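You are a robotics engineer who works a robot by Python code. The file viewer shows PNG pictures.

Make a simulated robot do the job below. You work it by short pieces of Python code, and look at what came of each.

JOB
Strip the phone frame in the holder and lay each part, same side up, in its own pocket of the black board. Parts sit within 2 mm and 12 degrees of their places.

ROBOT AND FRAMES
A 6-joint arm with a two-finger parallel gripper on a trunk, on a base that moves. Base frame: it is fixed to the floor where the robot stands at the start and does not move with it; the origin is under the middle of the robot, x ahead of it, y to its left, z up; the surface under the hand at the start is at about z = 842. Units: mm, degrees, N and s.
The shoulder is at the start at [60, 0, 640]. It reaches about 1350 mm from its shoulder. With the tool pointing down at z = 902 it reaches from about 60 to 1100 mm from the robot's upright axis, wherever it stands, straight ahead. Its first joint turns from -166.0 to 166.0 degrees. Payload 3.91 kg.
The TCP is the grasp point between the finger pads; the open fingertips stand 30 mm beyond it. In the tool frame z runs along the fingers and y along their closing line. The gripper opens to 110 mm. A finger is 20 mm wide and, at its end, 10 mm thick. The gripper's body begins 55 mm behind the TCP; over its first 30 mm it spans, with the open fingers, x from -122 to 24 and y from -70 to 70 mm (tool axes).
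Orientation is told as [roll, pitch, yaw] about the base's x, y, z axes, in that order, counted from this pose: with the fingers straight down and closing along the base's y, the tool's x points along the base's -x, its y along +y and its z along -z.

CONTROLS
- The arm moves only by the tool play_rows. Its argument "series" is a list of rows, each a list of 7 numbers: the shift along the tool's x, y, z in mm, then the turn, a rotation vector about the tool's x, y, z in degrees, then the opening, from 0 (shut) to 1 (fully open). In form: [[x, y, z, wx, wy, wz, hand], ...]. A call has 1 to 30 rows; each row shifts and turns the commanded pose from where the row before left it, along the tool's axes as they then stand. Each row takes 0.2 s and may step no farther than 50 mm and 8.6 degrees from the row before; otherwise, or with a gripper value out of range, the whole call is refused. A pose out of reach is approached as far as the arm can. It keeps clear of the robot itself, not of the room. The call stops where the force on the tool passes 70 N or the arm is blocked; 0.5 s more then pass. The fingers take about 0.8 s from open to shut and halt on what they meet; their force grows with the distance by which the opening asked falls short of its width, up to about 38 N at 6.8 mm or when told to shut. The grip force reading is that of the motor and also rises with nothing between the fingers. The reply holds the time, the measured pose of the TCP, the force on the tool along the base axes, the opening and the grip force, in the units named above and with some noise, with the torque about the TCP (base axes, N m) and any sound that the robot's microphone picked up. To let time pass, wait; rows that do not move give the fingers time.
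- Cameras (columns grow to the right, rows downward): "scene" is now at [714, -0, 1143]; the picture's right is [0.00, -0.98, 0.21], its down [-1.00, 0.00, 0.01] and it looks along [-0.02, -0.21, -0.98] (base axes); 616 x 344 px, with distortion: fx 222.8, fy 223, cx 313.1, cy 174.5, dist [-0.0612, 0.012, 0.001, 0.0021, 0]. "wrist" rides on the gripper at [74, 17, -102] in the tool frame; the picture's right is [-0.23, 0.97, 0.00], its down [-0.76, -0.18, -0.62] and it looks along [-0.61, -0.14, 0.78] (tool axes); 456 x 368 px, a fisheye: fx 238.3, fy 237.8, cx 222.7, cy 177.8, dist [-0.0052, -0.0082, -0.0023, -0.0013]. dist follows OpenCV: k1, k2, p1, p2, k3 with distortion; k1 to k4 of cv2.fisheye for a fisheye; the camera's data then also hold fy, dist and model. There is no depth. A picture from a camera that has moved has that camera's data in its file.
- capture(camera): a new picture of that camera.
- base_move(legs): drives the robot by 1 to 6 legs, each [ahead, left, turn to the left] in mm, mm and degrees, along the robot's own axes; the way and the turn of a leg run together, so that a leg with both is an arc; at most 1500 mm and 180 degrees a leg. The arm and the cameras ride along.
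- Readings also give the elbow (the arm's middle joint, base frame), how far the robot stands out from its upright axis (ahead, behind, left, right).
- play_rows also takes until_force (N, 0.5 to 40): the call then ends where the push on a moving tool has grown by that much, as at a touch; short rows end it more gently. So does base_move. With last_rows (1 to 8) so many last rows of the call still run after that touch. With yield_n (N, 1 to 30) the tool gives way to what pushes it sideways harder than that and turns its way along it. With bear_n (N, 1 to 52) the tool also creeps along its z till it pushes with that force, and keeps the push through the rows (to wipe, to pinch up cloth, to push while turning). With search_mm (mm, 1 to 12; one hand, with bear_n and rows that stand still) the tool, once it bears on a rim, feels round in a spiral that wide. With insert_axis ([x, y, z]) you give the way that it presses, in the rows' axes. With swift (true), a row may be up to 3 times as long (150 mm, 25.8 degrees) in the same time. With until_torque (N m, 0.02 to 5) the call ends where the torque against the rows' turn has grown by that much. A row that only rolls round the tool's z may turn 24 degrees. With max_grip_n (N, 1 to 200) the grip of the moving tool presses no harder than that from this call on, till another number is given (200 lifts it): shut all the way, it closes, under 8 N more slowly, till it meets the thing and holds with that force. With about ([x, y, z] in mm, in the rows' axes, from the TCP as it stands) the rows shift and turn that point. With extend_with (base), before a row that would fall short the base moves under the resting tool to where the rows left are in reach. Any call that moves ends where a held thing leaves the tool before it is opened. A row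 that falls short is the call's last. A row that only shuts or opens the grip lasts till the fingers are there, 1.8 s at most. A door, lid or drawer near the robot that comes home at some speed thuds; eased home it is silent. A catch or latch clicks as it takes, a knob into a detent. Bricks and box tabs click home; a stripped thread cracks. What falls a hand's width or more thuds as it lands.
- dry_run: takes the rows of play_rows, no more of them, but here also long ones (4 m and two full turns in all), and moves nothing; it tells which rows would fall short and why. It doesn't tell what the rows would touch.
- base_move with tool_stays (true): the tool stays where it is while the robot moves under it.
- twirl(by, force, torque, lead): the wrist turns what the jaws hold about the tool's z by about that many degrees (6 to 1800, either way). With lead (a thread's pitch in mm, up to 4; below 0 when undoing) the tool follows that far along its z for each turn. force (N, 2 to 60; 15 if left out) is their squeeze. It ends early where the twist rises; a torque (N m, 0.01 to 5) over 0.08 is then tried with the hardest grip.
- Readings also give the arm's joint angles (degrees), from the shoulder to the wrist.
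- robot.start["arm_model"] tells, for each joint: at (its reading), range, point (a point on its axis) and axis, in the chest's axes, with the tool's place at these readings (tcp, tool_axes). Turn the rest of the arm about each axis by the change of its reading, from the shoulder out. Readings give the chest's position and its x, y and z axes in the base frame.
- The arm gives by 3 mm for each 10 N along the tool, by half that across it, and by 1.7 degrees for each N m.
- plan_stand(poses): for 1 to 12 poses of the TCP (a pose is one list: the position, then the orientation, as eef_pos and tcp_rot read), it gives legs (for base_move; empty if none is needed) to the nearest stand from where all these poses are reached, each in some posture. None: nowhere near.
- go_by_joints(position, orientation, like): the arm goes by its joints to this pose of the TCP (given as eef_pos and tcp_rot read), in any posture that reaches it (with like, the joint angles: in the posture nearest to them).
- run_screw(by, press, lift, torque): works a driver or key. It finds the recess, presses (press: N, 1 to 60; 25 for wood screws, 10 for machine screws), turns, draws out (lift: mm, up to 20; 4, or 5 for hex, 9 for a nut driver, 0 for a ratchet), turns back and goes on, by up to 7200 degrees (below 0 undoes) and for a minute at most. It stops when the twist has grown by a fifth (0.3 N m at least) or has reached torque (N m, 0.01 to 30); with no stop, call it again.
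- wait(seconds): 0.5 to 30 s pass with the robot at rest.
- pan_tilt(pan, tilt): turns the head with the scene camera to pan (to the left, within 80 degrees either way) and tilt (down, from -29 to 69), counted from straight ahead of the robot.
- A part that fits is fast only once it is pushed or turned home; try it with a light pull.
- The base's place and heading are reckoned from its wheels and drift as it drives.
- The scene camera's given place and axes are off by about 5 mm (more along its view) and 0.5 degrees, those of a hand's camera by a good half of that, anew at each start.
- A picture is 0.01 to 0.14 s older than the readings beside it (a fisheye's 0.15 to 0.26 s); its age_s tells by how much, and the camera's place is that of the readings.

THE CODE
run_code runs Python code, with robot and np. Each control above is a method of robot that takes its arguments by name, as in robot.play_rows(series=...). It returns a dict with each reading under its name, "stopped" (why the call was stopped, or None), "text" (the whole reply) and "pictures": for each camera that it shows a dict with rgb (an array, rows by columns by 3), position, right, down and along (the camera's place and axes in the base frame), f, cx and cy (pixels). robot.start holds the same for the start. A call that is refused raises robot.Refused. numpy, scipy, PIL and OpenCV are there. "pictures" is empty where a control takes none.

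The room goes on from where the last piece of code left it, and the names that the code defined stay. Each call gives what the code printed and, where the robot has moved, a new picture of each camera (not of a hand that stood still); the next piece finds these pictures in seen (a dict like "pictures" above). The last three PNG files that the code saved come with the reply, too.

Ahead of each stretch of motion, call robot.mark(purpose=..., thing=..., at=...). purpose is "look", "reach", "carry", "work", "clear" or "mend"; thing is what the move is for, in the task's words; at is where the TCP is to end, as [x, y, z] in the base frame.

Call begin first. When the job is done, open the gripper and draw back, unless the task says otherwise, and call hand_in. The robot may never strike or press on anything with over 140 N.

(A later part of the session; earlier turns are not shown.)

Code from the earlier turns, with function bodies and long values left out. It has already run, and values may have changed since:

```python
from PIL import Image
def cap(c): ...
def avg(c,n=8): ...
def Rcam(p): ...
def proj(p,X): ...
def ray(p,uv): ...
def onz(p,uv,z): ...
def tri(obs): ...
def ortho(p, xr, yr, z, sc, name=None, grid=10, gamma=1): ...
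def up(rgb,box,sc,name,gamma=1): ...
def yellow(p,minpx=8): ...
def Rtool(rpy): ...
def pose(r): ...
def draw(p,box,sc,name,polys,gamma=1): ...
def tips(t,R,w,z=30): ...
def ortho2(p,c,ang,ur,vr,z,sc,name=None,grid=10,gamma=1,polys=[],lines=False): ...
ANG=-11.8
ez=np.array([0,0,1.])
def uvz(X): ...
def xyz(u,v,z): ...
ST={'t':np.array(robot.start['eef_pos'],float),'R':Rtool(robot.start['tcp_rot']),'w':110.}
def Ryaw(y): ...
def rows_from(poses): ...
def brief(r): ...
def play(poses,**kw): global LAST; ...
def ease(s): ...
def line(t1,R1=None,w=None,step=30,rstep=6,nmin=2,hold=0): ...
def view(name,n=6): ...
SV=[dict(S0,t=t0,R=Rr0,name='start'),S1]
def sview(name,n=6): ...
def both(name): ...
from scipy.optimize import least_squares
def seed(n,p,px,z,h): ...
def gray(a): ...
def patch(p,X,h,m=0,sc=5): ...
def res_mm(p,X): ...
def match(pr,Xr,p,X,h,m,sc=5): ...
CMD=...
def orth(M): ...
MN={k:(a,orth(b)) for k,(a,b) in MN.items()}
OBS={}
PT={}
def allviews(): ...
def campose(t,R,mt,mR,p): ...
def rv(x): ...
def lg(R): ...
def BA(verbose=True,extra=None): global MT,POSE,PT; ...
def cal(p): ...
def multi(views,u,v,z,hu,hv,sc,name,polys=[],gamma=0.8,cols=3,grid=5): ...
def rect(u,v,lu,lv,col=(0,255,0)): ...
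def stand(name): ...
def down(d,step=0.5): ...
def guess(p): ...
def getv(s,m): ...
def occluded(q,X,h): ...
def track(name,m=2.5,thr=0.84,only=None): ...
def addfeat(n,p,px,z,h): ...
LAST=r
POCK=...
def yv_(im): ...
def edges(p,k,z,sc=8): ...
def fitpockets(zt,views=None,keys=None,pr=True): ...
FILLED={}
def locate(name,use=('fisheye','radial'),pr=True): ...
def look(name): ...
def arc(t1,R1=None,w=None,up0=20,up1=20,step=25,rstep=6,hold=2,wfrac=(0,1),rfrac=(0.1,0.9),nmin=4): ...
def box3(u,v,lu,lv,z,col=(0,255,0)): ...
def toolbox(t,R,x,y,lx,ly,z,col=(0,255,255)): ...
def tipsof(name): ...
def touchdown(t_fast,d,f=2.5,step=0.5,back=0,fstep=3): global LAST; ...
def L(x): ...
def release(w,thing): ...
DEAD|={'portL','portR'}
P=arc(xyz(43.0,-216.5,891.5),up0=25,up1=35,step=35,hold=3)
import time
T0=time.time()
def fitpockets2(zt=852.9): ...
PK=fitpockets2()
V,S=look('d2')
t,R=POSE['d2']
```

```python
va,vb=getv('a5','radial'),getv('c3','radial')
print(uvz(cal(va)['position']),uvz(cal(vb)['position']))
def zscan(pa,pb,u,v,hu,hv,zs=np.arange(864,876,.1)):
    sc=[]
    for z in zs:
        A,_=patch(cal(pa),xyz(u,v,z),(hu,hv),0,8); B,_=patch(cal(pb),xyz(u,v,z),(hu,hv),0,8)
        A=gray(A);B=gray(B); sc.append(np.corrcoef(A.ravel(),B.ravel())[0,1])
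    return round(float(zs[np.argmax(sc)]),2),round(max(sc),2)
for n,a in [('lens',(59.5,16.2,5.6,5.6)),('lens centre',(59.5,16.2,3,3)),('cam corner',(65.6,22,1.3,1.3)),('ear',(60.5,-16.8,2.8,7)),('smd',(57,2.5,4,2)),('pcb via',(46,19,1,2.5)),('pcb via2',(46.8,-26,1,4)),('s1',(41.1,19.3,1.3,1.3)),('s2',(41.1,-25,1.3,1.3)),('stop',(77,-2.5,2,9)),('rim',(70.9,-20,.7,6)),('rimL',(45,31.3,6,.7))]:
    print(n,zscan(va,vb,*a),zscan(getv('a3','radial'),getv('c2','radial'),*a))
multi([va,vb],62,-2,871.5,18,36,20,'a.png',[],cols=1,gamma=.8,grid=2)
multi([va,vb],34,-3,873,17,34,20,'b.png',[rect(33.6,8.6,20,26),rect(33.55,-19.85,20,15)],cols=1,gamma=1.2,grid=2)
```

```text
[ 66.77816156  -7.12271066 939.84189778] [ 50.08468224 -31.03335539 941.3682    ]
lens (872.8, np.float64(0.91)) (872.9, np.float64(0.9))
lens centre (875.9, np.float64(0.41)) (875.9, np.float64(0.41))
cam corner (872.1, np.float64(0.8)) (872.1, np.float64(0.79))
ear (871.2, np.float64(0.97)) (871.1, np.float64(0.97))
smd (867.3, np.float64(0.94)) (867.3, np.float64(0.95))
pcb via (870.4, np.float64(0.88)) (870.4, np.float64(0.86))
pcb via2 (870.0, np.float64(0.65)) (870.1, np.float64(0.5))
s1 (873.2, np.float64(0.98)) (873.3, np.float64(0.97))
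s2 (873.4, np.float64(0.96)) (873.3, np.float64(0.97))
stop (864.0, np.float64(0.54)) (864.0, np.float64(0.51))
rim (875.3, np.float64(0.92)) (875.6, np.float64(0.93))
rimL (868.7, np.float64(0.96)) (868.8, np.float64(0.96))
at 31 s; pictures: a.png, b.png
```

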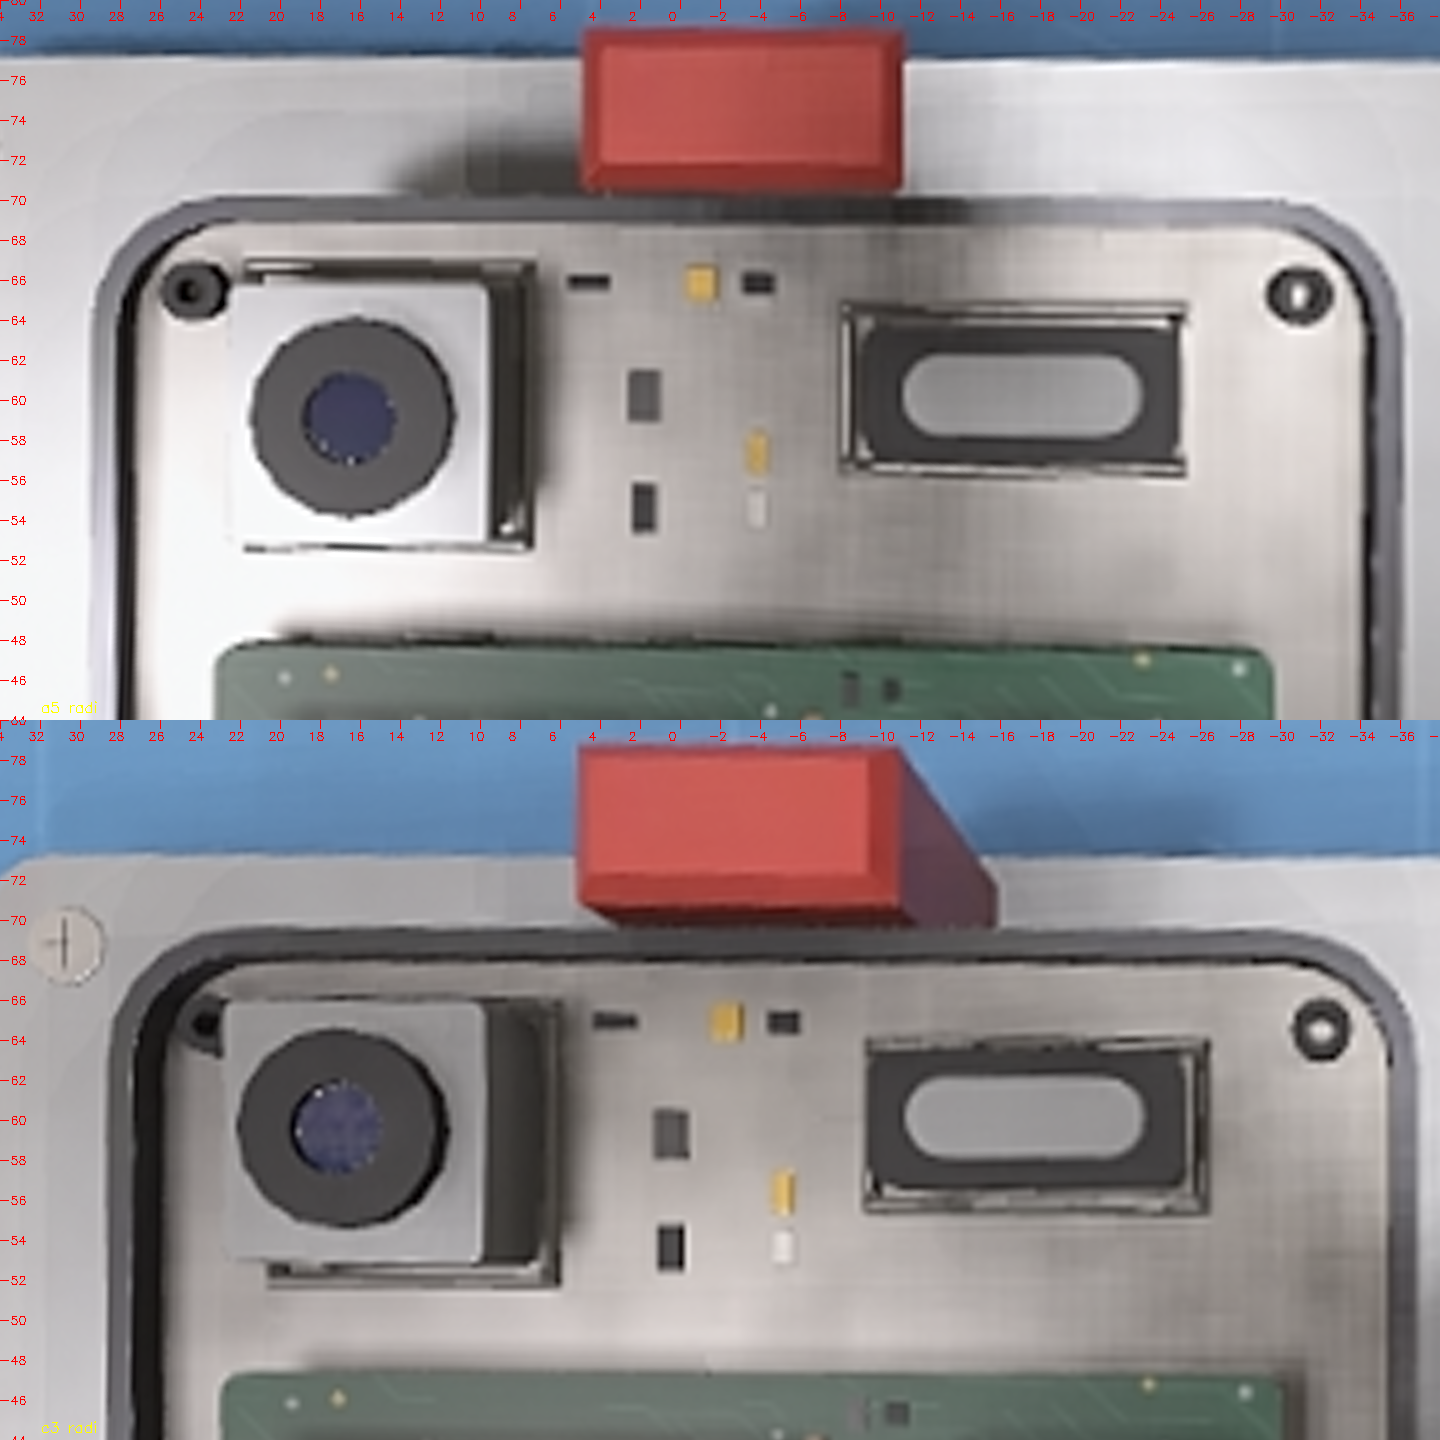

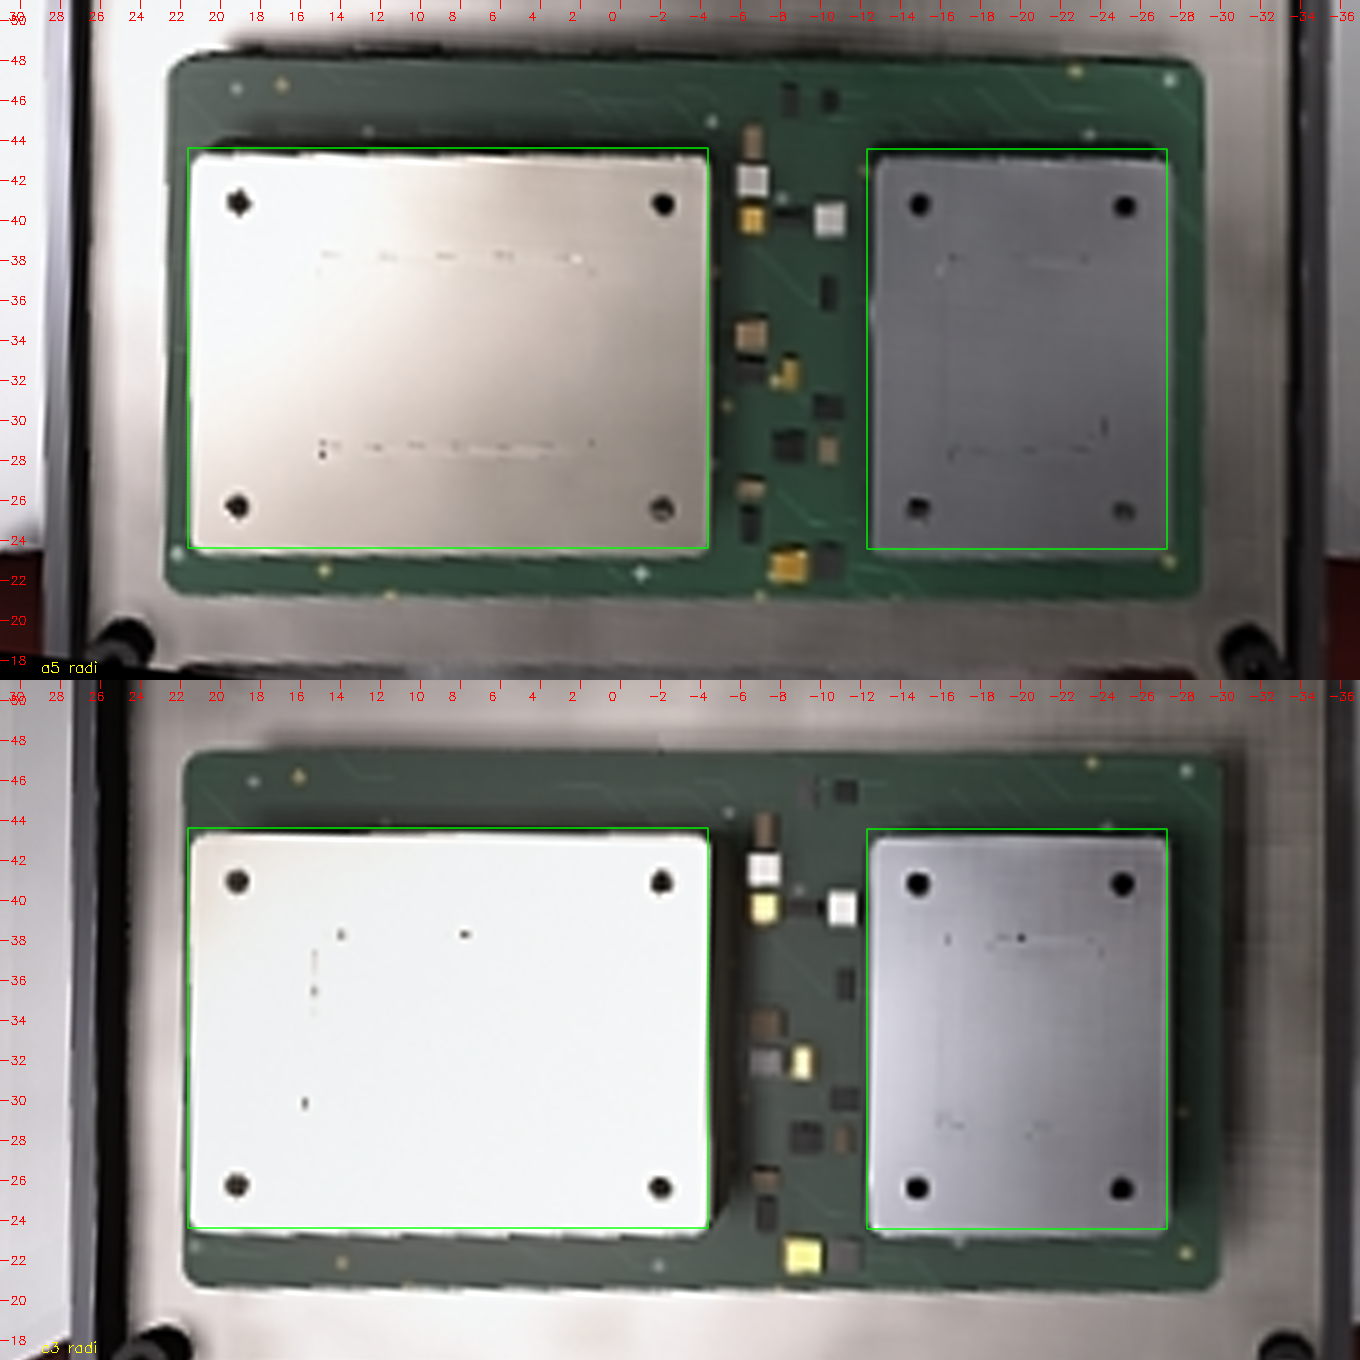

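```python
ST['t']=xyz(42.9,-216.9,883.4)
release(14,'port')
YB=ANG-90
robot.mark(purpose='reach',thing='motor',at=L(xyz(-42.4,-20,898.4)))
P=arc(xyz(-42.4,-20,904),Ryaw(YB),w=15,up0=60,up1=40,step=35,rstep=8.3,rfrac=(0.12,0.92),hold=3)
print(len(P),np.array([list(uvz(p[0]))+[lg(p[1]@Ryaw(0).T)[2]] for p in P]).round(1))
print(robot.dry_run(series=rows_from(P))['text'])
r=play(P)
V,S=look('e1'); FILLED['e1']=['spk','port']
t,R=POSE['e1']
draw(cal(V),np.array([165,95,285,185]),10,'a.png',tips(t,R,V['w']+1)+[box3(-42.4,-22.3,10,10,870.2)],0.7)
```

```text
{'time': 31.1, 'eef_pos': [665.7, -212.3, 883.3], 'tcp_rot': [0.2, 0.0, -11.8], 'ft_force': [-0.2, 1.8, 0.1], 'moment': [0.02, 0.01, 0.01], 'width': 14.0, 'grip_force': 0.0, 'stopped': None} uvz [  43.   -217.09  883.3 ]
['mean force: [0.2, 1.01, 1.16]', "joints allow a turn about the tool's z of: [180.0, -160.0]"]
24 [[  42.9 -216.9  885.   -11.8]
 [  42.6 -216.2  889.5  -11.8]
 [  41.5 -213.6  896.2  -12. ]
 [  39.  -208.   903.6  -13.8]
 [  35.3 -199.4  910.6  -17.1]
 [  30.6 -188.4  916.6  -21.8]
 [  25.  -175.6  921.5  -27.6]
 [  18.9 -161.4  925.4  -34.3]
 [  12.3 -146.3  928.3  -41.6]
 [   5.5 -130.6  930.3  -49.4]
 [  -1.4 -114.7  931.4  -57.4]
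 [  -8.2  -99.   931.6  -65.4]
 [ -14.8  -83.6  931.   -73.2]
 [ -21.1  -69.1  929.5  -80.4]
 [ -27.   -55.6  927.2  -87. ]
 [ -32.1  -43.7  924.1  -92.6]
 [ -36.5  -33.6  920.1  -97.1]
 [ -39.8  -26.   915.2 -100.2]
 [ -41.7  -21.5  909.9 -101.7]
 [ -42.4  -20.1  905.6 -101.8]
 [ -42.4  -20.   904.  -101.8]
 [ -42.4  -20.   904.  -101.8]
 [ -42.4  -20.   904.  -101.8]
 [ -42.4  -20.   904.  -101.8]]
every row is in reach
{'time': 36.5, 'eef_pos': [622.8, -1.0, 904.5], 'tcp_rot': [-0.1, 0.2, -101.8], 'ft_force': [0.2, 0.8, 0.7], 'moment': [-0.01, -0.02, 0.01], 'width': 13.8, 'grip_force': 0.0, 'stopped': None} uvz [-42.2  -19.03 904.5 ]
['mean force: [-0.04, 0.38, 0.15]', "joints allow a turn about the tool's z of: [70.0, -270.0]"]
e1 tips [-42.96 -19.19 874.41] cmd tips [-42.4 -20.  874. ] rot vs cmd [ 0.56 -0.09  0.  ] [('radial', 5, 4.04), ('fisheye', 13, 0.28)]
at 37 s; pictures: scene, wrist, a.png
```

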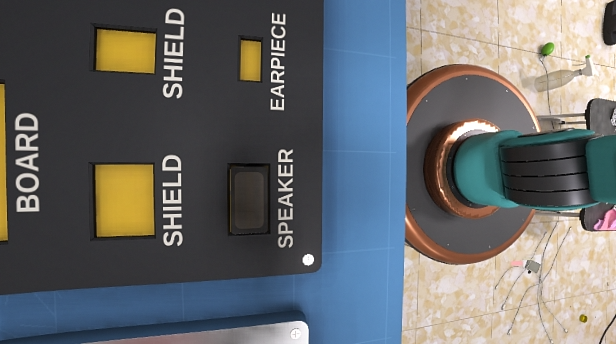

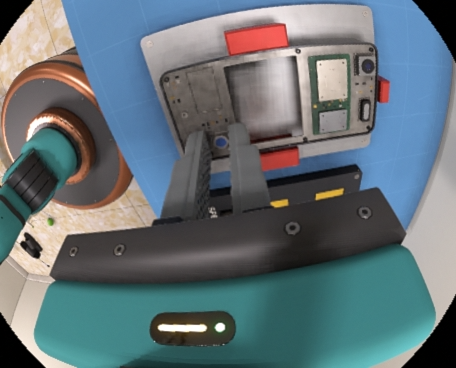

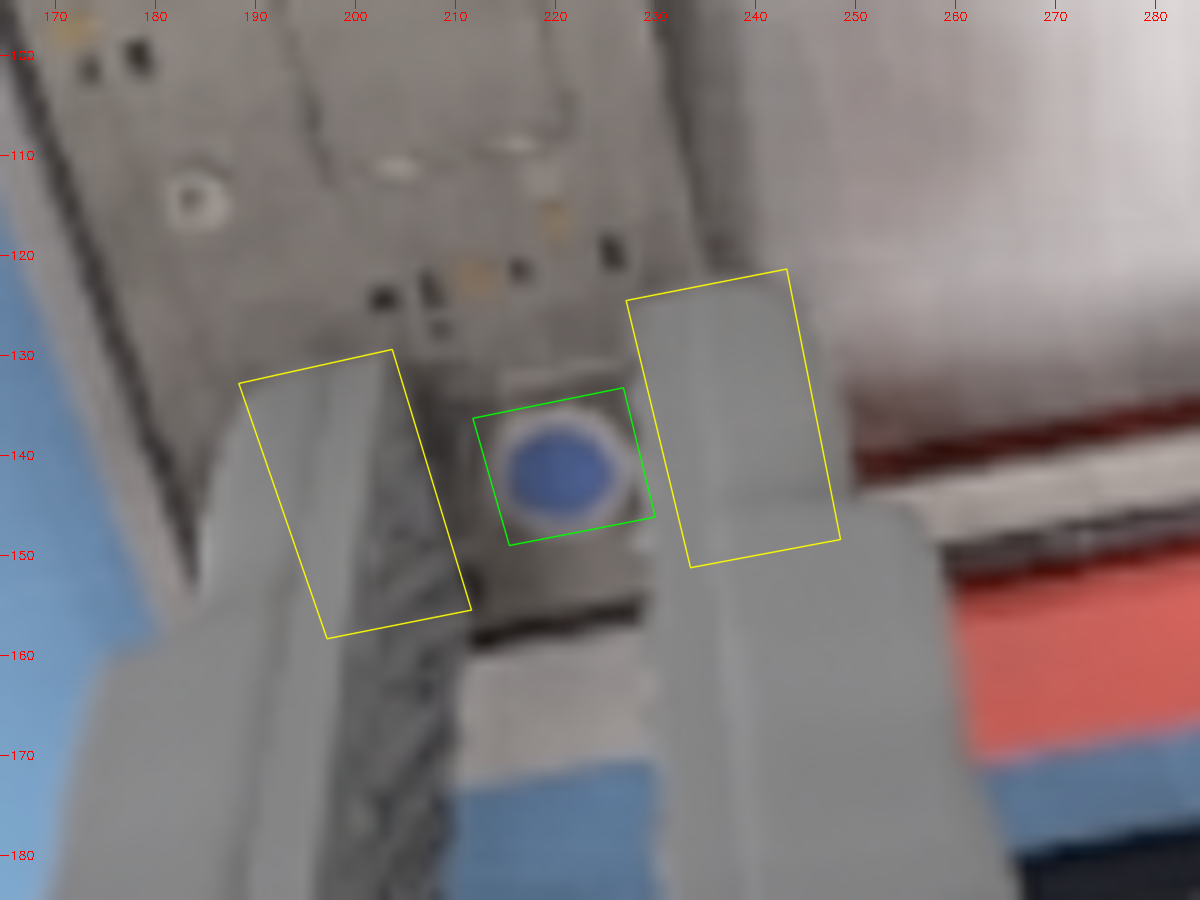

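```python
def resid(name):
    for q in allviews():
        if q['name']!=name: continue
        c=cal(q); print(q['model'],[(f,(proj(c,PT[f])-OBS[(f,name,q['model'])]).round(1).tolist()) for f in PT if (f,name,q['model']) in OBS])
resid('e1')
cnt={}
for k in OBS: cnt[k[0]]=cnt.get(k[0],0)+1
print(cnt)
multi([getv('e1','radial')],-30,-145,853.5,50,60,10,'a.png',[rect(*PK[k]) for k in PK],cols=1,gamma=.6,grid=10)
```

```text
radial [('bBL', [-2.2, 5.1]), ('tSH1', [-3.8, 5.8]), ('tSH2', [-4.7, 3.8]), ('tSPK', [-2.4, 5.0]), ('tEAR', [-2.5, 3.3])]
fisheye [('s1a', [-0.3, 0.3]), ('s1b', [-0.2, 0.4]), ('s1c', [-0.1, 0.3]), ('s2a', [-0.2, 0.0]), ('s2c', [-0.5, 0.1]), ('s2d', [-0.2, 0.3]), ('lens', [-0.3, 0.4]), ('smd1', [-0.3, 0.3]), ('bTL', [-0.3, 0.1]), ('smd5', [0.1, 0.1]), ('scBL', [0.4, -0.2]), ('smd6', [-0.4, 0.5]), ('smd8', [-0.0, 0.2])]
{'s1a': 12, 's1b': 11, 's1c': 12, 's1d': 11, 's2a': 11, 's2b': 10, 's2c': 11, 's2d': 12, 'lens': 14, 'ear': 7, 'smd1': 12, 'pcb1': 11, 'pcb2': 11, 'scTR': 12, 'scR': 14, 'plTR': 1, 'plTL': 1, 'bTL': 17, 'bTR': 7, 'bBL': 11, 'bBR': 5, 'tBOARD': 16, 'tPORT': 12, 'tSH1': 15, 'tSH2': 14, 'tCAM': 11, 'tSPK': 11, 'tEAR': 9, 'tMOT': 6, 'motor': 1, 'smd3': 3, 'smd4': 5, 'smd5': 7, 'scBL': 9, 'scBR': 7, 'plBR': 1, 'port1': 1, 'smd6': 11, 'smd7': 10, 'via1': 9, 'scTL': 6, 'portL': 3, 'smd8': 7, 'motorc': 2, 'portR': 5, 'tB': 14, 'tD': 14}
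at 37 s; pictures: a.png
```

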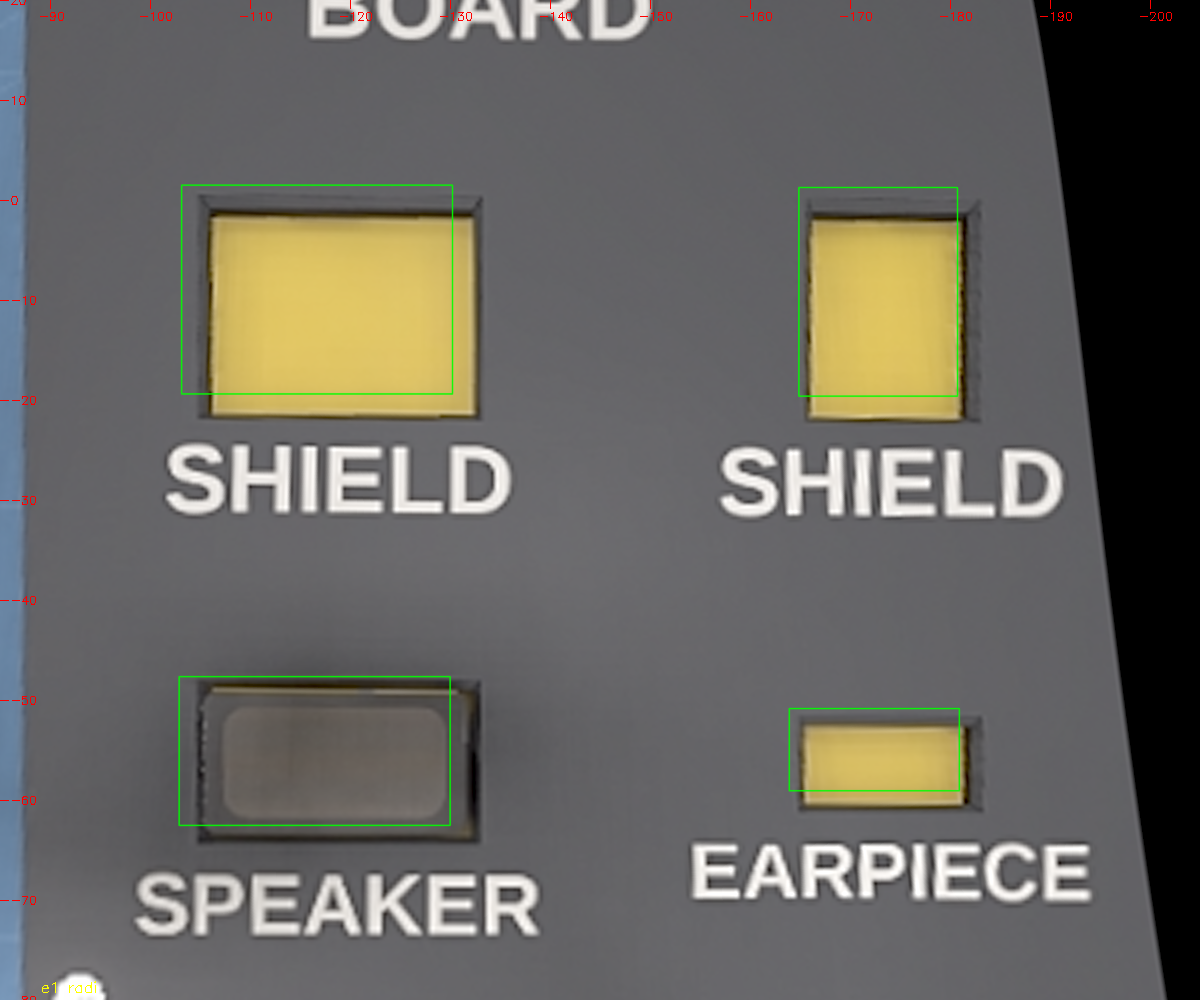

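```python
for q in SV:
    w=getv(q['name'],'fisheye')
    print('%5s'%q['name'],'scene',((q['position']-q['t'])@q['R']).round(1),lg(MN['radial'][1].T@Rcam(q)@q['R']).round(2),'wrist',((w['position']-w['t'])@w['R']).round(1),lg(MN['fisheye'][1].T@Rcam(w)@w['R']).round(2),q['age_s'],w['age_s'])
print(LAST['text'])
for m in ['radial','fisheye']:
    locate('e1',use=(m,))
print(MT)
```

```text
start scene [-109.7  -18.3  -38.1] [ 0.05  0.02 -0.01] wrist [  71.7   18.3 -102.1] [ 0.16 -0.01 -0.1 ] 0.045 0.226
   a1 scene [-108.6  -18.5  -38.1] [-0.07  0.    0.04] wrist [  73.5   18.  -102.7] [-0.02  0.01  0.01] 0.052 0.201
   a2 scene [-108.4  -19.6  -37.9] [-0.13 -0.07 -0.05] wrist [  73.3   17.8 -102. ] [ 0.01 -0.12 -0.08] 0.034 0.216
   a3 scene [-108.   -18.5  -37.6] [-0.07 -0.05  0.04] wrist [  72.6   18.4 -101.5] [-0.07 -0.09  0.02] 0.039 0.22
   a4 scene [-109.2  -19.9  -38.3] [-0.16 -0.05 -0.16] wrist [  72.9   16.5 -103. ] [-0.1  -0.04 -0.23] 0.029 0.211
   a5 scene [-109.2  -19.9  -38.1] [ 0.08 -0.07 -0.08] wrist [  72.6   16.7 -102.9] [ 0.09 -0.1  -0.13] 0.049 0.231
   a6 scene [-108.2  -20.4  -38.9] [ 0.09 -0.07 -0.07] wrist [  72.9   16.9 -104.6] [ 0.25 -0.06 -0.08] 0.052 0.201
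   b1 scene [-108.8  -19.5  -38. ] [-0.04 -0.02  0.03] wrist [  72.5   17.9 -101.9] [ 0.02  0.02 -0.01] 0.025 0.207
   b2 scene [-108.6  -18.1  -38.5] [-0.04  0.01  0.01] wrist [  73.    19.7 -103.2] [ 0.12 -0.09 -0.09] 0.025 0.207
   c1 scene [-107.8  -19.8  -37.1] [-0.01 -0.08 -0.14] wrist [  74.3   17.6 -101. ] [ 0.06 -0.17 -0.19] 0.045 0.226
   c2 scene [-108.4  -19.4  -37.8] [-0.03 -0.15 -0.15] wrist [  73.3   17.5 -103.3] [-0.03 -0.26 -0.22] 0.038 0.22
   c3 scene [-108.7  -19.6  -38.2] [-0.03 -0.03 -0.16] wrist [  73.1   16.6 -102.5] [ 0.   -0.09 -0.15] 0.024 0.206
   c4 scene [-107.9  -18.8  -38.7] [-0.05 -0.04 -0.15] wrist [  73.2   19.6 -103.1] [ 0.05 -0.08 -0.23] 0.045 0.226
   d1 scene [-109.1  -19.3  -38. ] [-0.   -0.04 -0.15] wrist [  71.7   17.7 -103. ] [ 0.07 -0.12 -0.11] 0.039 0.221
   d2 scene [-108.5  -19.3  -38.3] [-0.07 -0.06 -0.06] wrist [  71.9   17.8 -102.5] [-0.05 -0.05 -0.08] 0.046 0.228
   e1 scene [-108.7  -19.9  -38.1] [-0.14  0.    0.01] wrist [  74.1   18.  -101.9] [-0.11 -0.03 -0.06] 0.035 0.217
time: 36.5
eef_pos: [622.8, -1.0, 904.5]
tcp_rot: [-0.1, 0.2, -101.8]
ft_force: [0.2, 0.8, 0.7]
mean force: [-0.04, 0.38, 0.15]
moment: [-0.01, -0.02, 0.01]
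width: 13.8
grip_force: 0.0
joint angles: [0.2, -2.1, 0.0, 109.8, 0.2, 72.3, 101.5]
elbow: [84.8, 1.9, 1234.0]
joints allow a turn about the tool's z of: [70.0, -270.0]
robot x, y, heading: [1.0, -0.8, 0.0]
stands out: [682.0, 305.0, 305.0, 305.0]
chest position: [61.2, -0.6, 639.5]
chest axes: [[1.0, 0.0, -0.0028], [0.0, 1.0, 0.0], [0.0028, 0.0, 1.0]]
head pan, tilt: [-11.9, 0.8]
e1 tips [-42.07 -17.12 874.72] cmd tips [-42.4 -20.  874. ] rot vs cmd [ 0.3  -0.05  0.1 ] [('radial', 5, 0.14)]
e1 tips [-43.   -19.31 874.3 ] cmd tips [-42.4 -20.  874. ] rot vs cmd [ 0.37  0.09 -0.12] [('fisheye', 13, 0.13)]
{'fisheye': (array([  73.50751523,   18.03419191, -101.88223961]), array([[-0.22079763,  0.97529093, -0.00748329],
       [-0.75875683, -0.17658689, -0.62698097],
       [-0.61281031, -0.13275791,  0.77899863]])), 'radial': (array([-110.896128  ,  -20.05448165,  -40.14956774]), array([[-0.0012386 , -0.97835509, -0.20692941],
       [ 0.9998678 ,  0.00214317, -0.01611769],
       [ 0.01621231, -0.20692202,  0.9782231 ]]))}
at 37 s; pictures: none, as the robot has not moved
```

```python
CMD['e1']=(ST['t'].copy(),ST['R'].copy())
for k in list(OBS):
    if k[2]=='fisheye' and k[1] in('a1','a2','c2'): OBS.setdefault(k,None); 
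STALE={k:OBS.pop(k) for k in list(OBS) if k[2]=='fisheye' and k[1] in('a1','a2')}
BA(2); print(tipsof('e1'))
```

```text
mount w [-1.19  0.27  0.31  0.34 -0.1   0.39] [0.29 0.24 0.43 0.07 0.09 0.07]
mount s [-2.1  -0.53 -1.51 -0.12 -0.41  0.3 ] [0.28 0.22 0.43 0.07 0.09 0.07]
cmd off [-0.08  0.23  0.19]
start [ 0.88  0.87  0.22  0.08 -0.14 -0.02] vs cmd [ 0.78 -0.23 -0.48] [-0.02 -0.04 -0.02]
a1 [ 0.1   0.52 -0.08 -0.04 -0.07  0.01] vs cmd [0.   0.55 0.22] [-0.12  0.05  0.01]
a2 [-0.28 -0.39 -0.23 -0.11  0.1  -0.08] vs cmd [-0.08  0.3   0.17] [ 0.22 -0.27  0.02]
a3 [-0.47  0.56 -0.28  0.05  0.19  0.03] vs cmd [-0.16  0.23  0.82] [ 0.3  -0.07  0.03]
a4 [ 0.49 -0.72  0.06 -0.08  0.08 -0.2 ] vs cmd  
a5 [ 0.46 -0.64  0.17  0.15  0.05 -0.12] vs cmd [-0.22  0.14  0.91] [ 0.25  0.03 -0.02]
a6 [-0.62 -1.    0.88  0.18  0.06 -0.11] vs cmd  
b1 [ 0.26 -0.59  0.04 -0.1  -0.01 -0.  ] vs cmd [-0.07 -0.41  0.04] [-0.1  -0.01 -0.  ]
b2 [ 0.43  0.68  0.55 -0.05 -0.02 -0.03] vs cmd  
c1 [-0.76  0.01 -0.71  0.03  0.09 -0.2 ] vs cmd  
c2 [-0.09  0.07 -0.17  0.01  0.09 -0.22] vs cmd  
c3 [ 0.25 -0.23  0.23  0.    0.04 -0.21] vs cmd  
c4 [-0.52  0.69  0.75 -0.02  0.06 -0.2 ] vs cmd  
d1 [ 0.7  -0.47  0.29 -0.11  0.08 -0.07] vs cmd [-0.72  0.15 -0.41] [-0.03 -0.04  0.03]
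d2 [-0.04 -0.05  0.29 -0.02  0.11  0.03] vs cmd  
e1 [-0.56  0.19 -0.2   0.12  0.05  0.11] vs cmd [-0.16  1.1   0.3 ] [0.33 0.11 0.11]
('start', 'radial') 32 rms 0.13 []
('a1', 'radial') 33 rms 0.21 [('bBL', [0.4, -1.0])]
('a2', 'radial') 28 rms 0.08 []
('start', 'fisheye') 17 rms 0.23 []
('a3', 'radial') 23 rms 0.06 []
('a3', 'fisheye') 9 rms 0.09 []
('a4', 'radial') 21 rms 0.07 []
('a5', 'radial') 23 rms 0.08 []
('a5', 'fisheye') 9 rms 0.12 []
('a6', 'radial') 24 rms 0.05 []
('b1', 'radial') 6 rms 0.11 []
('b1', 'fisheye') 8 rms 0.43 [('smd3', [1.2, -0.5]), ('motorc', [0.9, -0.4])]
('b2', 'radial') 6 rms 0.02 []
('c1', 'radial') 25 rms 0.05 []
('c2', 'radial') 23 rms 0.08 []
('c2', 'fisheye') 6 rms 0.22 []
('c3', 'radial') 24 rms 0.07 []
('c3', 'fisheye') 6 rms 0.18 []
('c4', 'radial') 26 rms 0.07 []
('d1', 'fisheye') 8 rms 0.16 []
('d2', 'fisheye') 7 rms 0.10 []
('e1', 'radial') 5 rms 1.91 [('bBL', [-1.6, 2.2]), ('tSH1', [-1.4, 3.8]), ('tSH2', [-1.4, 1.5]), ('tSPK', [-1.2, 2.4]), ('tEAR', [-0.3, 1.1])]
('e1', 'fisheye') 13 rms 0.25 []
    s1a [ 40.72  19.54 872.69] 12
    s1b [ 40.74  -1.66 872.75] 11
    s1c [ 25.56  19.55 872.78] 12
    s1d [ 25.57  -1.66 872.79] 11
    s2a [ 40.77 -14.45 872.78] 11
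    s2b [ 40.67 -24.62 872.79] 10
    s2c [ 25.59 -14.42 872.82] 11
    s2d [ 25.56 -24.6  872.84] 12
   lens [ 59.08  16.55 872.23] 13
    ear [ 60.1  -16.38 870.62] 7
   smd1 [ 56.55   2.97 866.75] 12
   pcb1 [ 39.88  -7.88 870.7 ] 11
   pcb2 [ 21.27  -8.17 870.52] 11
   scTR [ 65.1  -31.31 867.46] 12
    scR [ 14.19 -32.93 867.57] 13
    bTL [ 69.14 -90.6  852.83] 17
    bTR [  69.45 -254.9   853.29] 6
    bBL [-78.67 -91.18 852.46] 9
    bBR [ -78.94 -254.59  853.49] 4
 tBOARD [  21.48 -130.39  852.95] 15
  tPORT [  31.33 -216.42  853.19] 10
   tSH1 [ -26.58 -116.58  852.98] 13
   tSH2 [ -26.75 -172.44  853.09] 12
   tCAM [ -23.02 -226.47  853.33] 9
   tSPK [ -69.47 -116.92  852.56] 9
   tEAR [ -65.98 -173.03  852.93] 7
   tMOT [ -67.38 -226.66  853.2 ] 4
   smd3 [-47.36  -9.1  866.69] 3
   smd4 [-36.01  -9.17 867.41] 3
   smd5 [-63.44  11.32 867.21] 5
   scBL [-64.78  26.19 867.87] 7
   scBR [-52.04 -31.76 867.79] 5
   smd6 [ 65.53  -1.5  866.81] 10
   smd7 [ 54.95  -3.08 867.08] 9
   via1 [ 45.54  19.45 869.92] 9
   scTL [ 65.01  26.98 866.76] 6
  portL [-60.86  -1.02 870.48] 2
   smd8 [-58.61  25.7  867.4 ] 6
 motorc [-42.6  -22.71 869.86] 2
  portR [-60.85 -23.43 869.59] 3
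     tB [  21.41 -116.76  852.9 ] 14
     tD [  21.29 -144.34  852.96] 14
[-42.87496655 -18.80136172 874.300474  ]
at 37 s; pictures: none, as the robot has not moved
```

```python
E1R={k:OBS.pop(k) for k in list(OBS) if k[1]=='e1' and k[2]=='radial'}
BA(0); locate('e1',use=('fisheye',)); print(MT['fisheye'][0],MT['radial'][0])
es,ew=getv('e1','radial'),getv('e1','fisheye')
multi([getv('b1','fisheye'),getv('c3','fisheye'),es],-76,-75,848,16,28,9,'a.png',[],cols=3,gamma=.8,grid=5)
multi([getv('c3','radial'),getv('b2','radial'),ew],55,-95,853.3,28,28,9,'b.png',[rect(*PK['board'])],cols=3,gamma=.6,grid=5)
multi([getv('b1','fisheye'),getv('c3','fisheye'),es],-66,-110,853.3,22,28,9,'c.png',[rect(*PK['spk'])],cols=3,gamma=.6,grid=5)
```

```text
e1 tips [-42.73 -19.14 874.24] cmd tips [-42.4 -20.  874. ] rot vs cmd [ 0.26  0.08 -0.08] [('fisheye', 13, 0.08)]
[  72.90113252   17.98788592 -101.63092014] [-111.12115834  -20.08281852  -39.70068697]
at 37 s; pictures: a.png, b.png, c.png
```

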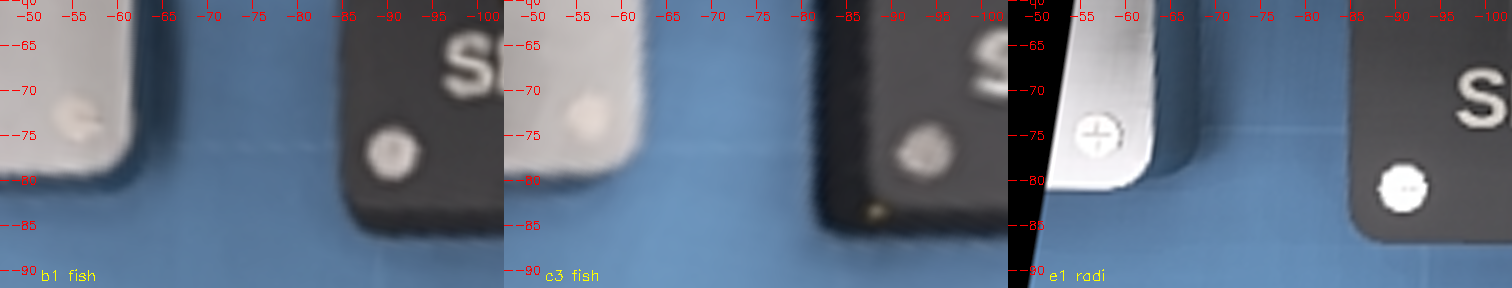

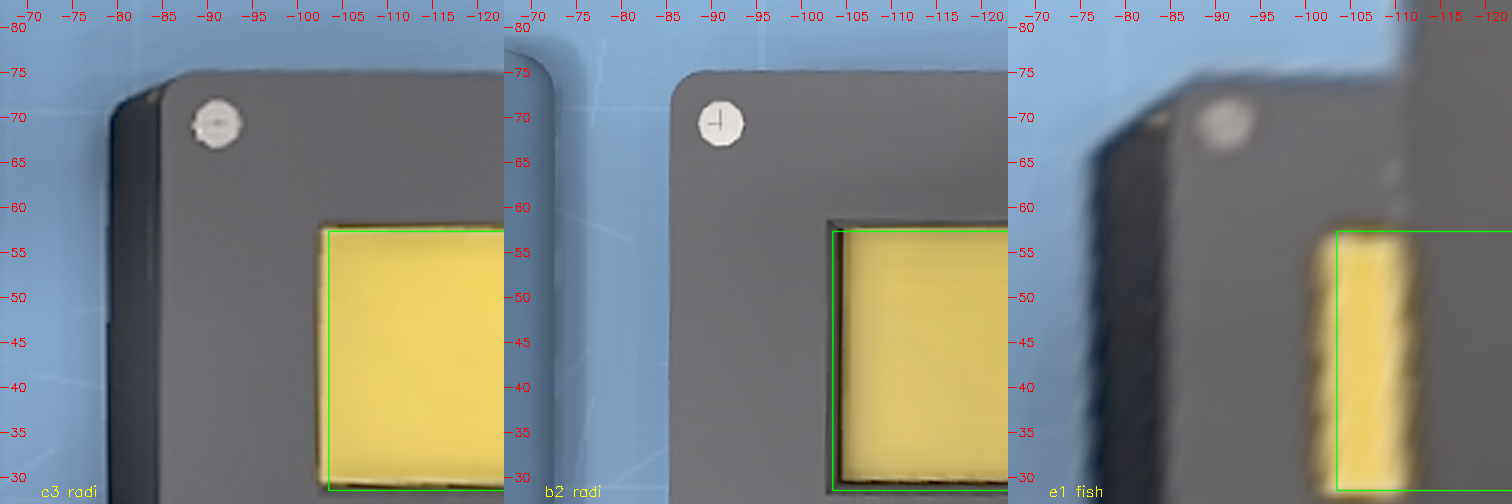

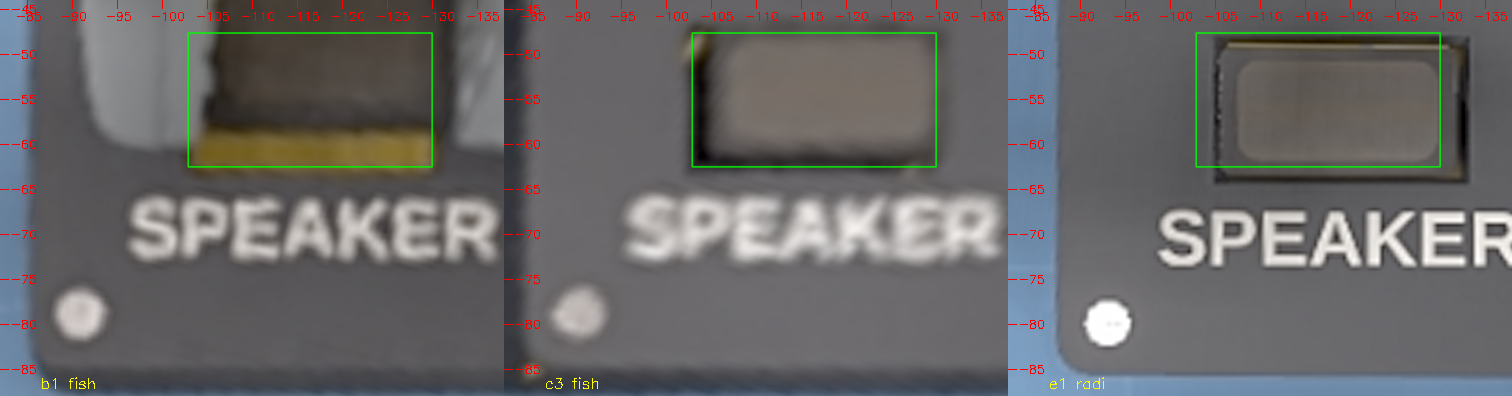

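```python
P=line(xyz(-42.3,-20,900.3),w=11.9,step=1.3)
P+=[(xyz(-42.3,-20,z),ST['R'],11.9) for z in (899.6,899.0,898.5,898.1,898.1,898.1)]
r=play(P,until_force=2)
V,S=look('e2'); FILLED['e2']=['spk','port']
for m in ['radial','fisheye']: locate('e2',use=(m,))
t,R=POSE['e2']
draw(cal(V),np.array([180,105,260,165]),15,'a.png',tips(t,R,V['w']+1)+[box3(-42.4,-22.3,10,10,870.1)],0.7)
```

```text
{'time': 38.9, 'eef_pos': [621.3, -0.9, 899.5], 'tcp_rot': [-0.4, 0.2, -101.8], 'ft_force': [-1.0, 0.0, -0.3], 'moment': [-0.01, 0.0, 0.0], 'width': 13.8, 'grip_force': 0.4, 'stopped': "stopped in row 8: the force on the tool changed by as much as was asked; the commanded pose now lies on the row's line, as far along as the tool got"} uvz [-43.69 -19.24 899.5 ]
["joints allow a turn about the tool's z of: [70.0, -270.0]", "stopped in row 8: the force on the tool changed by as much as was asked; the commanded pose now lies on the row's line, as far along as the tool got"]
e2 tips [-43.02 -19.31 869.45] cmd tips [-42.3 -20.  868.1] rot vs cmd [0.47 0.01 0.04] [('radial', 5, 4.0), ('fisheye', 11, 0.43)]
e2 tips [-41.96 -17.48 869.52] cmd tips [-42.3 -20.  868.1] rot vs cmd [0.27 0.04 0.08] [('radial', 5, 0.17)]
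e2 tips [-42.99 -19.56 869.21] cmd tips [-42.3 -20.  868.1] rot vs cmd [ 0.17  0.31 -0.14] [('fisheye', 11, 0.14)]
at 39 s; pictures: scene, wrist, a.png
```

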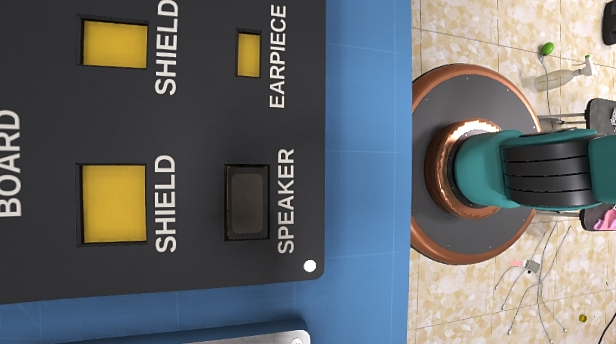

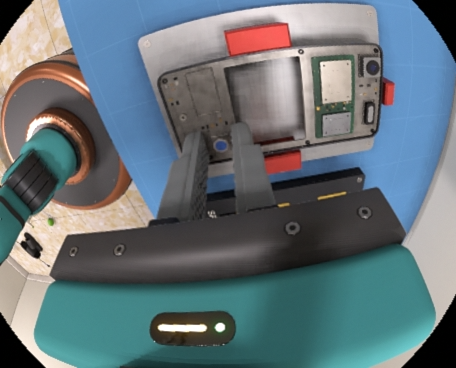

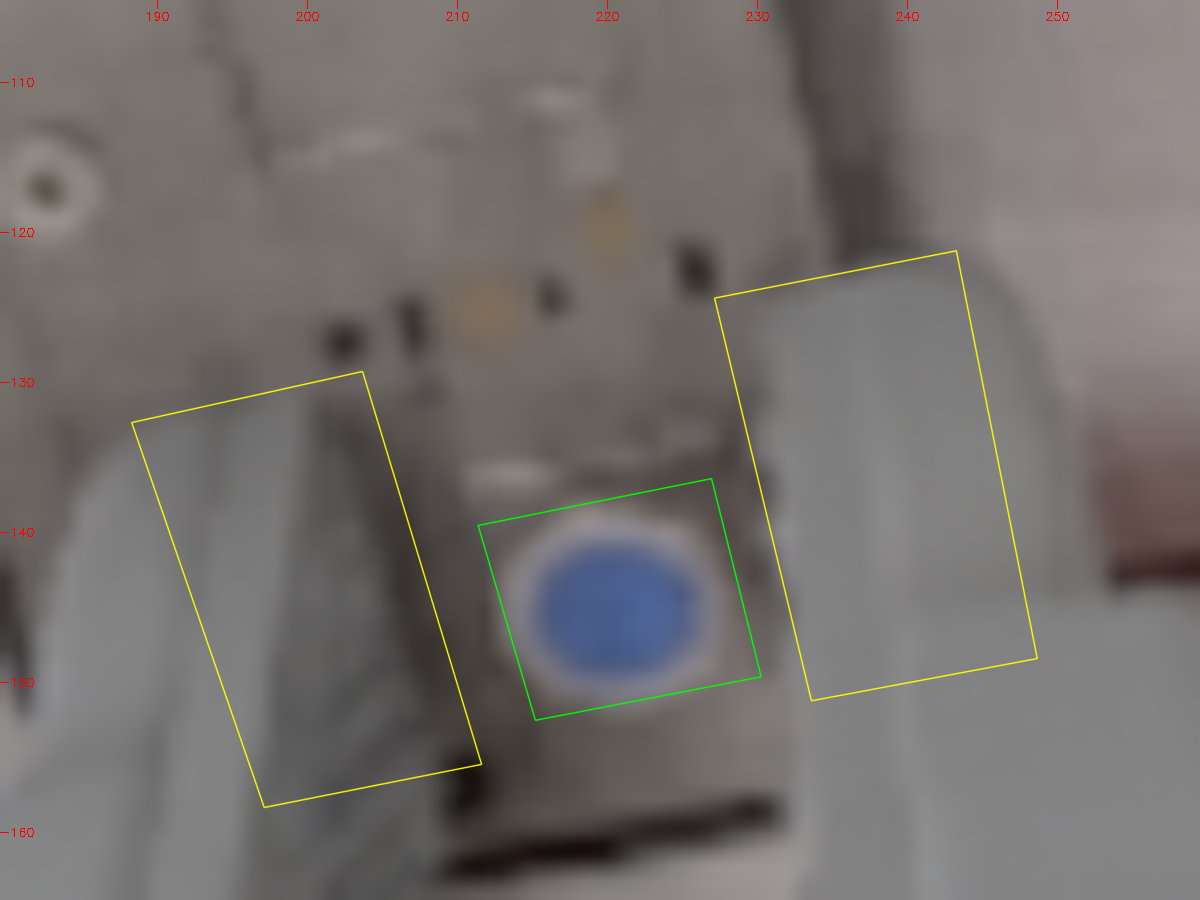

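```python
print(uvz(onz(cal(V),(182.6,117),869)))
ST['t']=xyz(-42.3,-20,899.3); ST['w']=13.8
r=play([(xyz(-42.0,-20,899.4),ST['R'],10.6),(xyz(-42.0,-20,899.4),ST['R'],10.6)])
if r['width']<11.6:
    r=play([(xyz(-42.0,-20,z),ST['R'],10.6) for z in (898.9,898.4,898.0,898.0,898.0)],until_force=2.5)
V,S=look('e3'); FILLED['e3']=['spk','port']; locate('e3',use=('fisheye',))
t,R=POSE['e3']
draw(cal(V),np.array([180,105,260,165]),15,'a.png',tips(t,R,V['w']+1)+[box3(-42.4,-22.3,10,10,870.1)],0.7)
```

```text
[[-60.64169375   1.54221934 869.        ]]
{'time': 39.5, 'eef_pos': [621.3, -0.8, 899.5], 'tcp_rot': [-0.4, 0.1, -101.8], 'ft_force': [-1.1, -0.2, 0.2], 'moment': [-0.01, -0.02, -0.03], 'width': 10.7, 'grip_force': 0.0, 'stopped': None} uvz [-43.71 -19.14 899.5 ]
["joints allow a turn about the tool's z of: [70.0, -270.0]"]
{'time': 40.6, 'eef_pos': [622.8, -1.4, 898.2], 'tcp_rot': [-0.4, 0.1, -101.8], 'ft_force': [-0.1, -0.4, 0.2], 'moment': [-0.02, 0.01, 0.0], 'width': 10.7, 'grip_force': 0.0, 'stopped': None} uvz [-42.12 -19.42 898.2 ]
['mean force: [1.03, -0.01, 1.28]', "joints allow a turn about the tool's z of: [70.0, -270.0]"]
e3 tips [-42.97 -19.19 868.2 ] cmd tips [-42. -20. 868.] rot vs cmd [ 0.36  0.23 -0.05] [('radial', 4, 4.43), ('fisheye', 12, 0.2)]
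e3 tips [-42.94 -19.39 868.08] cmd tips [-42. -20. 868.] rot vs cmd [ 0.2   0.37 -0.08] [('fisheye', 12, 0.09)]
at 41 s; pictures: scene, wrist, a.png
```

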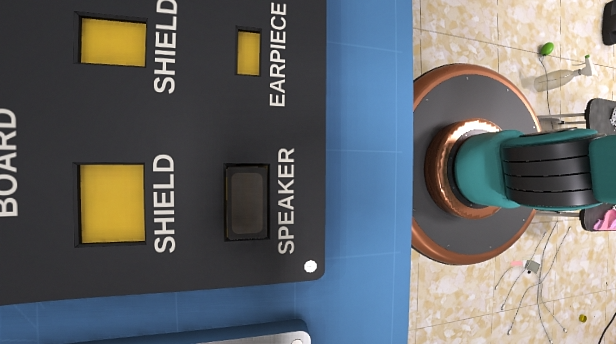

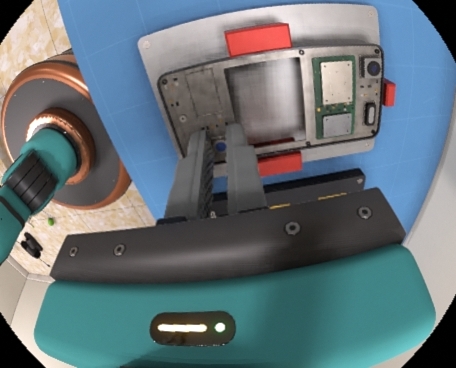

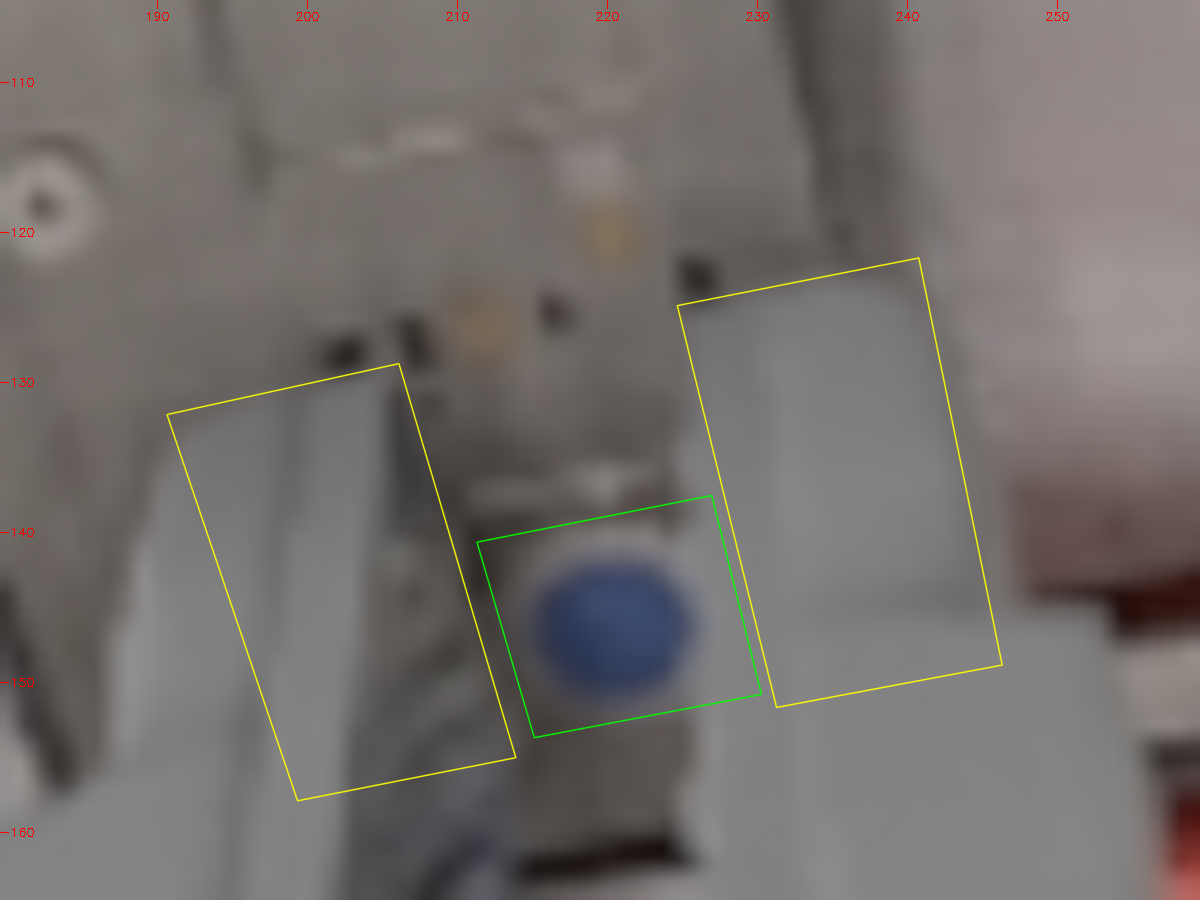

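```python
r=play([(ST['t'],ST['R'],7.2)])
V,S=look('e4'); locate('e4',use=('fisheye',))
if r['width']>8.3 and r['grip_force']>5:
    robot.mark(purpose='carry',thing='motor',at=L(xyz(-55.4,-223.4,884)))
    r=play(line(ST['t']+ez*10,step=2.5,hold=1))
    V2=avg('wrist',4)
    Image.fromarray(np.hstack([up(v['rgb'],(180,105,260,165),10,None,0.6) for v in (V,V2)])).save('a.png')
```

```text
{'time': 41.5, 'eef_pos': [622.8, -1.5, 898.2], 'tcp_rot': [-0.3, 0.2, -101.8], 'ft_force': [0.7, 1.9, 1.0], 'moment': [0.08, -0.02, -0.02], 'width': 8.5, 'grip_force': 24.9, 'stopped': None} uvz [-42.1  -19.52 898.2 ]
['mean force: [1.53, 0.25, 0.63]', "joints allow a turn about the tool's z of: [70.0, -270.0]"]
e4 tips [-42.83 -19.2  868.25] cmd tips [-42. -20. 868.] rot vs cmd [ 0.36  0.1  -0.04] [('radial', 4, 4.5), ('fisheye', 14, 0.19)]
e4 tips [-42.8  -19.37 868.17] cmd tips [-42. -20. 868.] rot vs cmd [ 0.21  0.24 -0.07] [('fisheye', 14, 0.11)]
{'time': 42.7, 'eef_pos': [622.8, -0.7, 907.4], 'tcp_rot': [-0.3, 0.1, -101.8], 'ft_force': [0.0, 0.6, -0.5], 'moment': [-0.02, 0.02, -0.03], 'width': 8.4, 'grip_force': 25.1, 'stopped': None} uvz [-42.26 -18.74 907.4 ]
["joints allow a turn about the tool's z of: [70.0, -270.0]", 'heard: pop']
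at 43 s; pictures: scene, wrist, a.png
```

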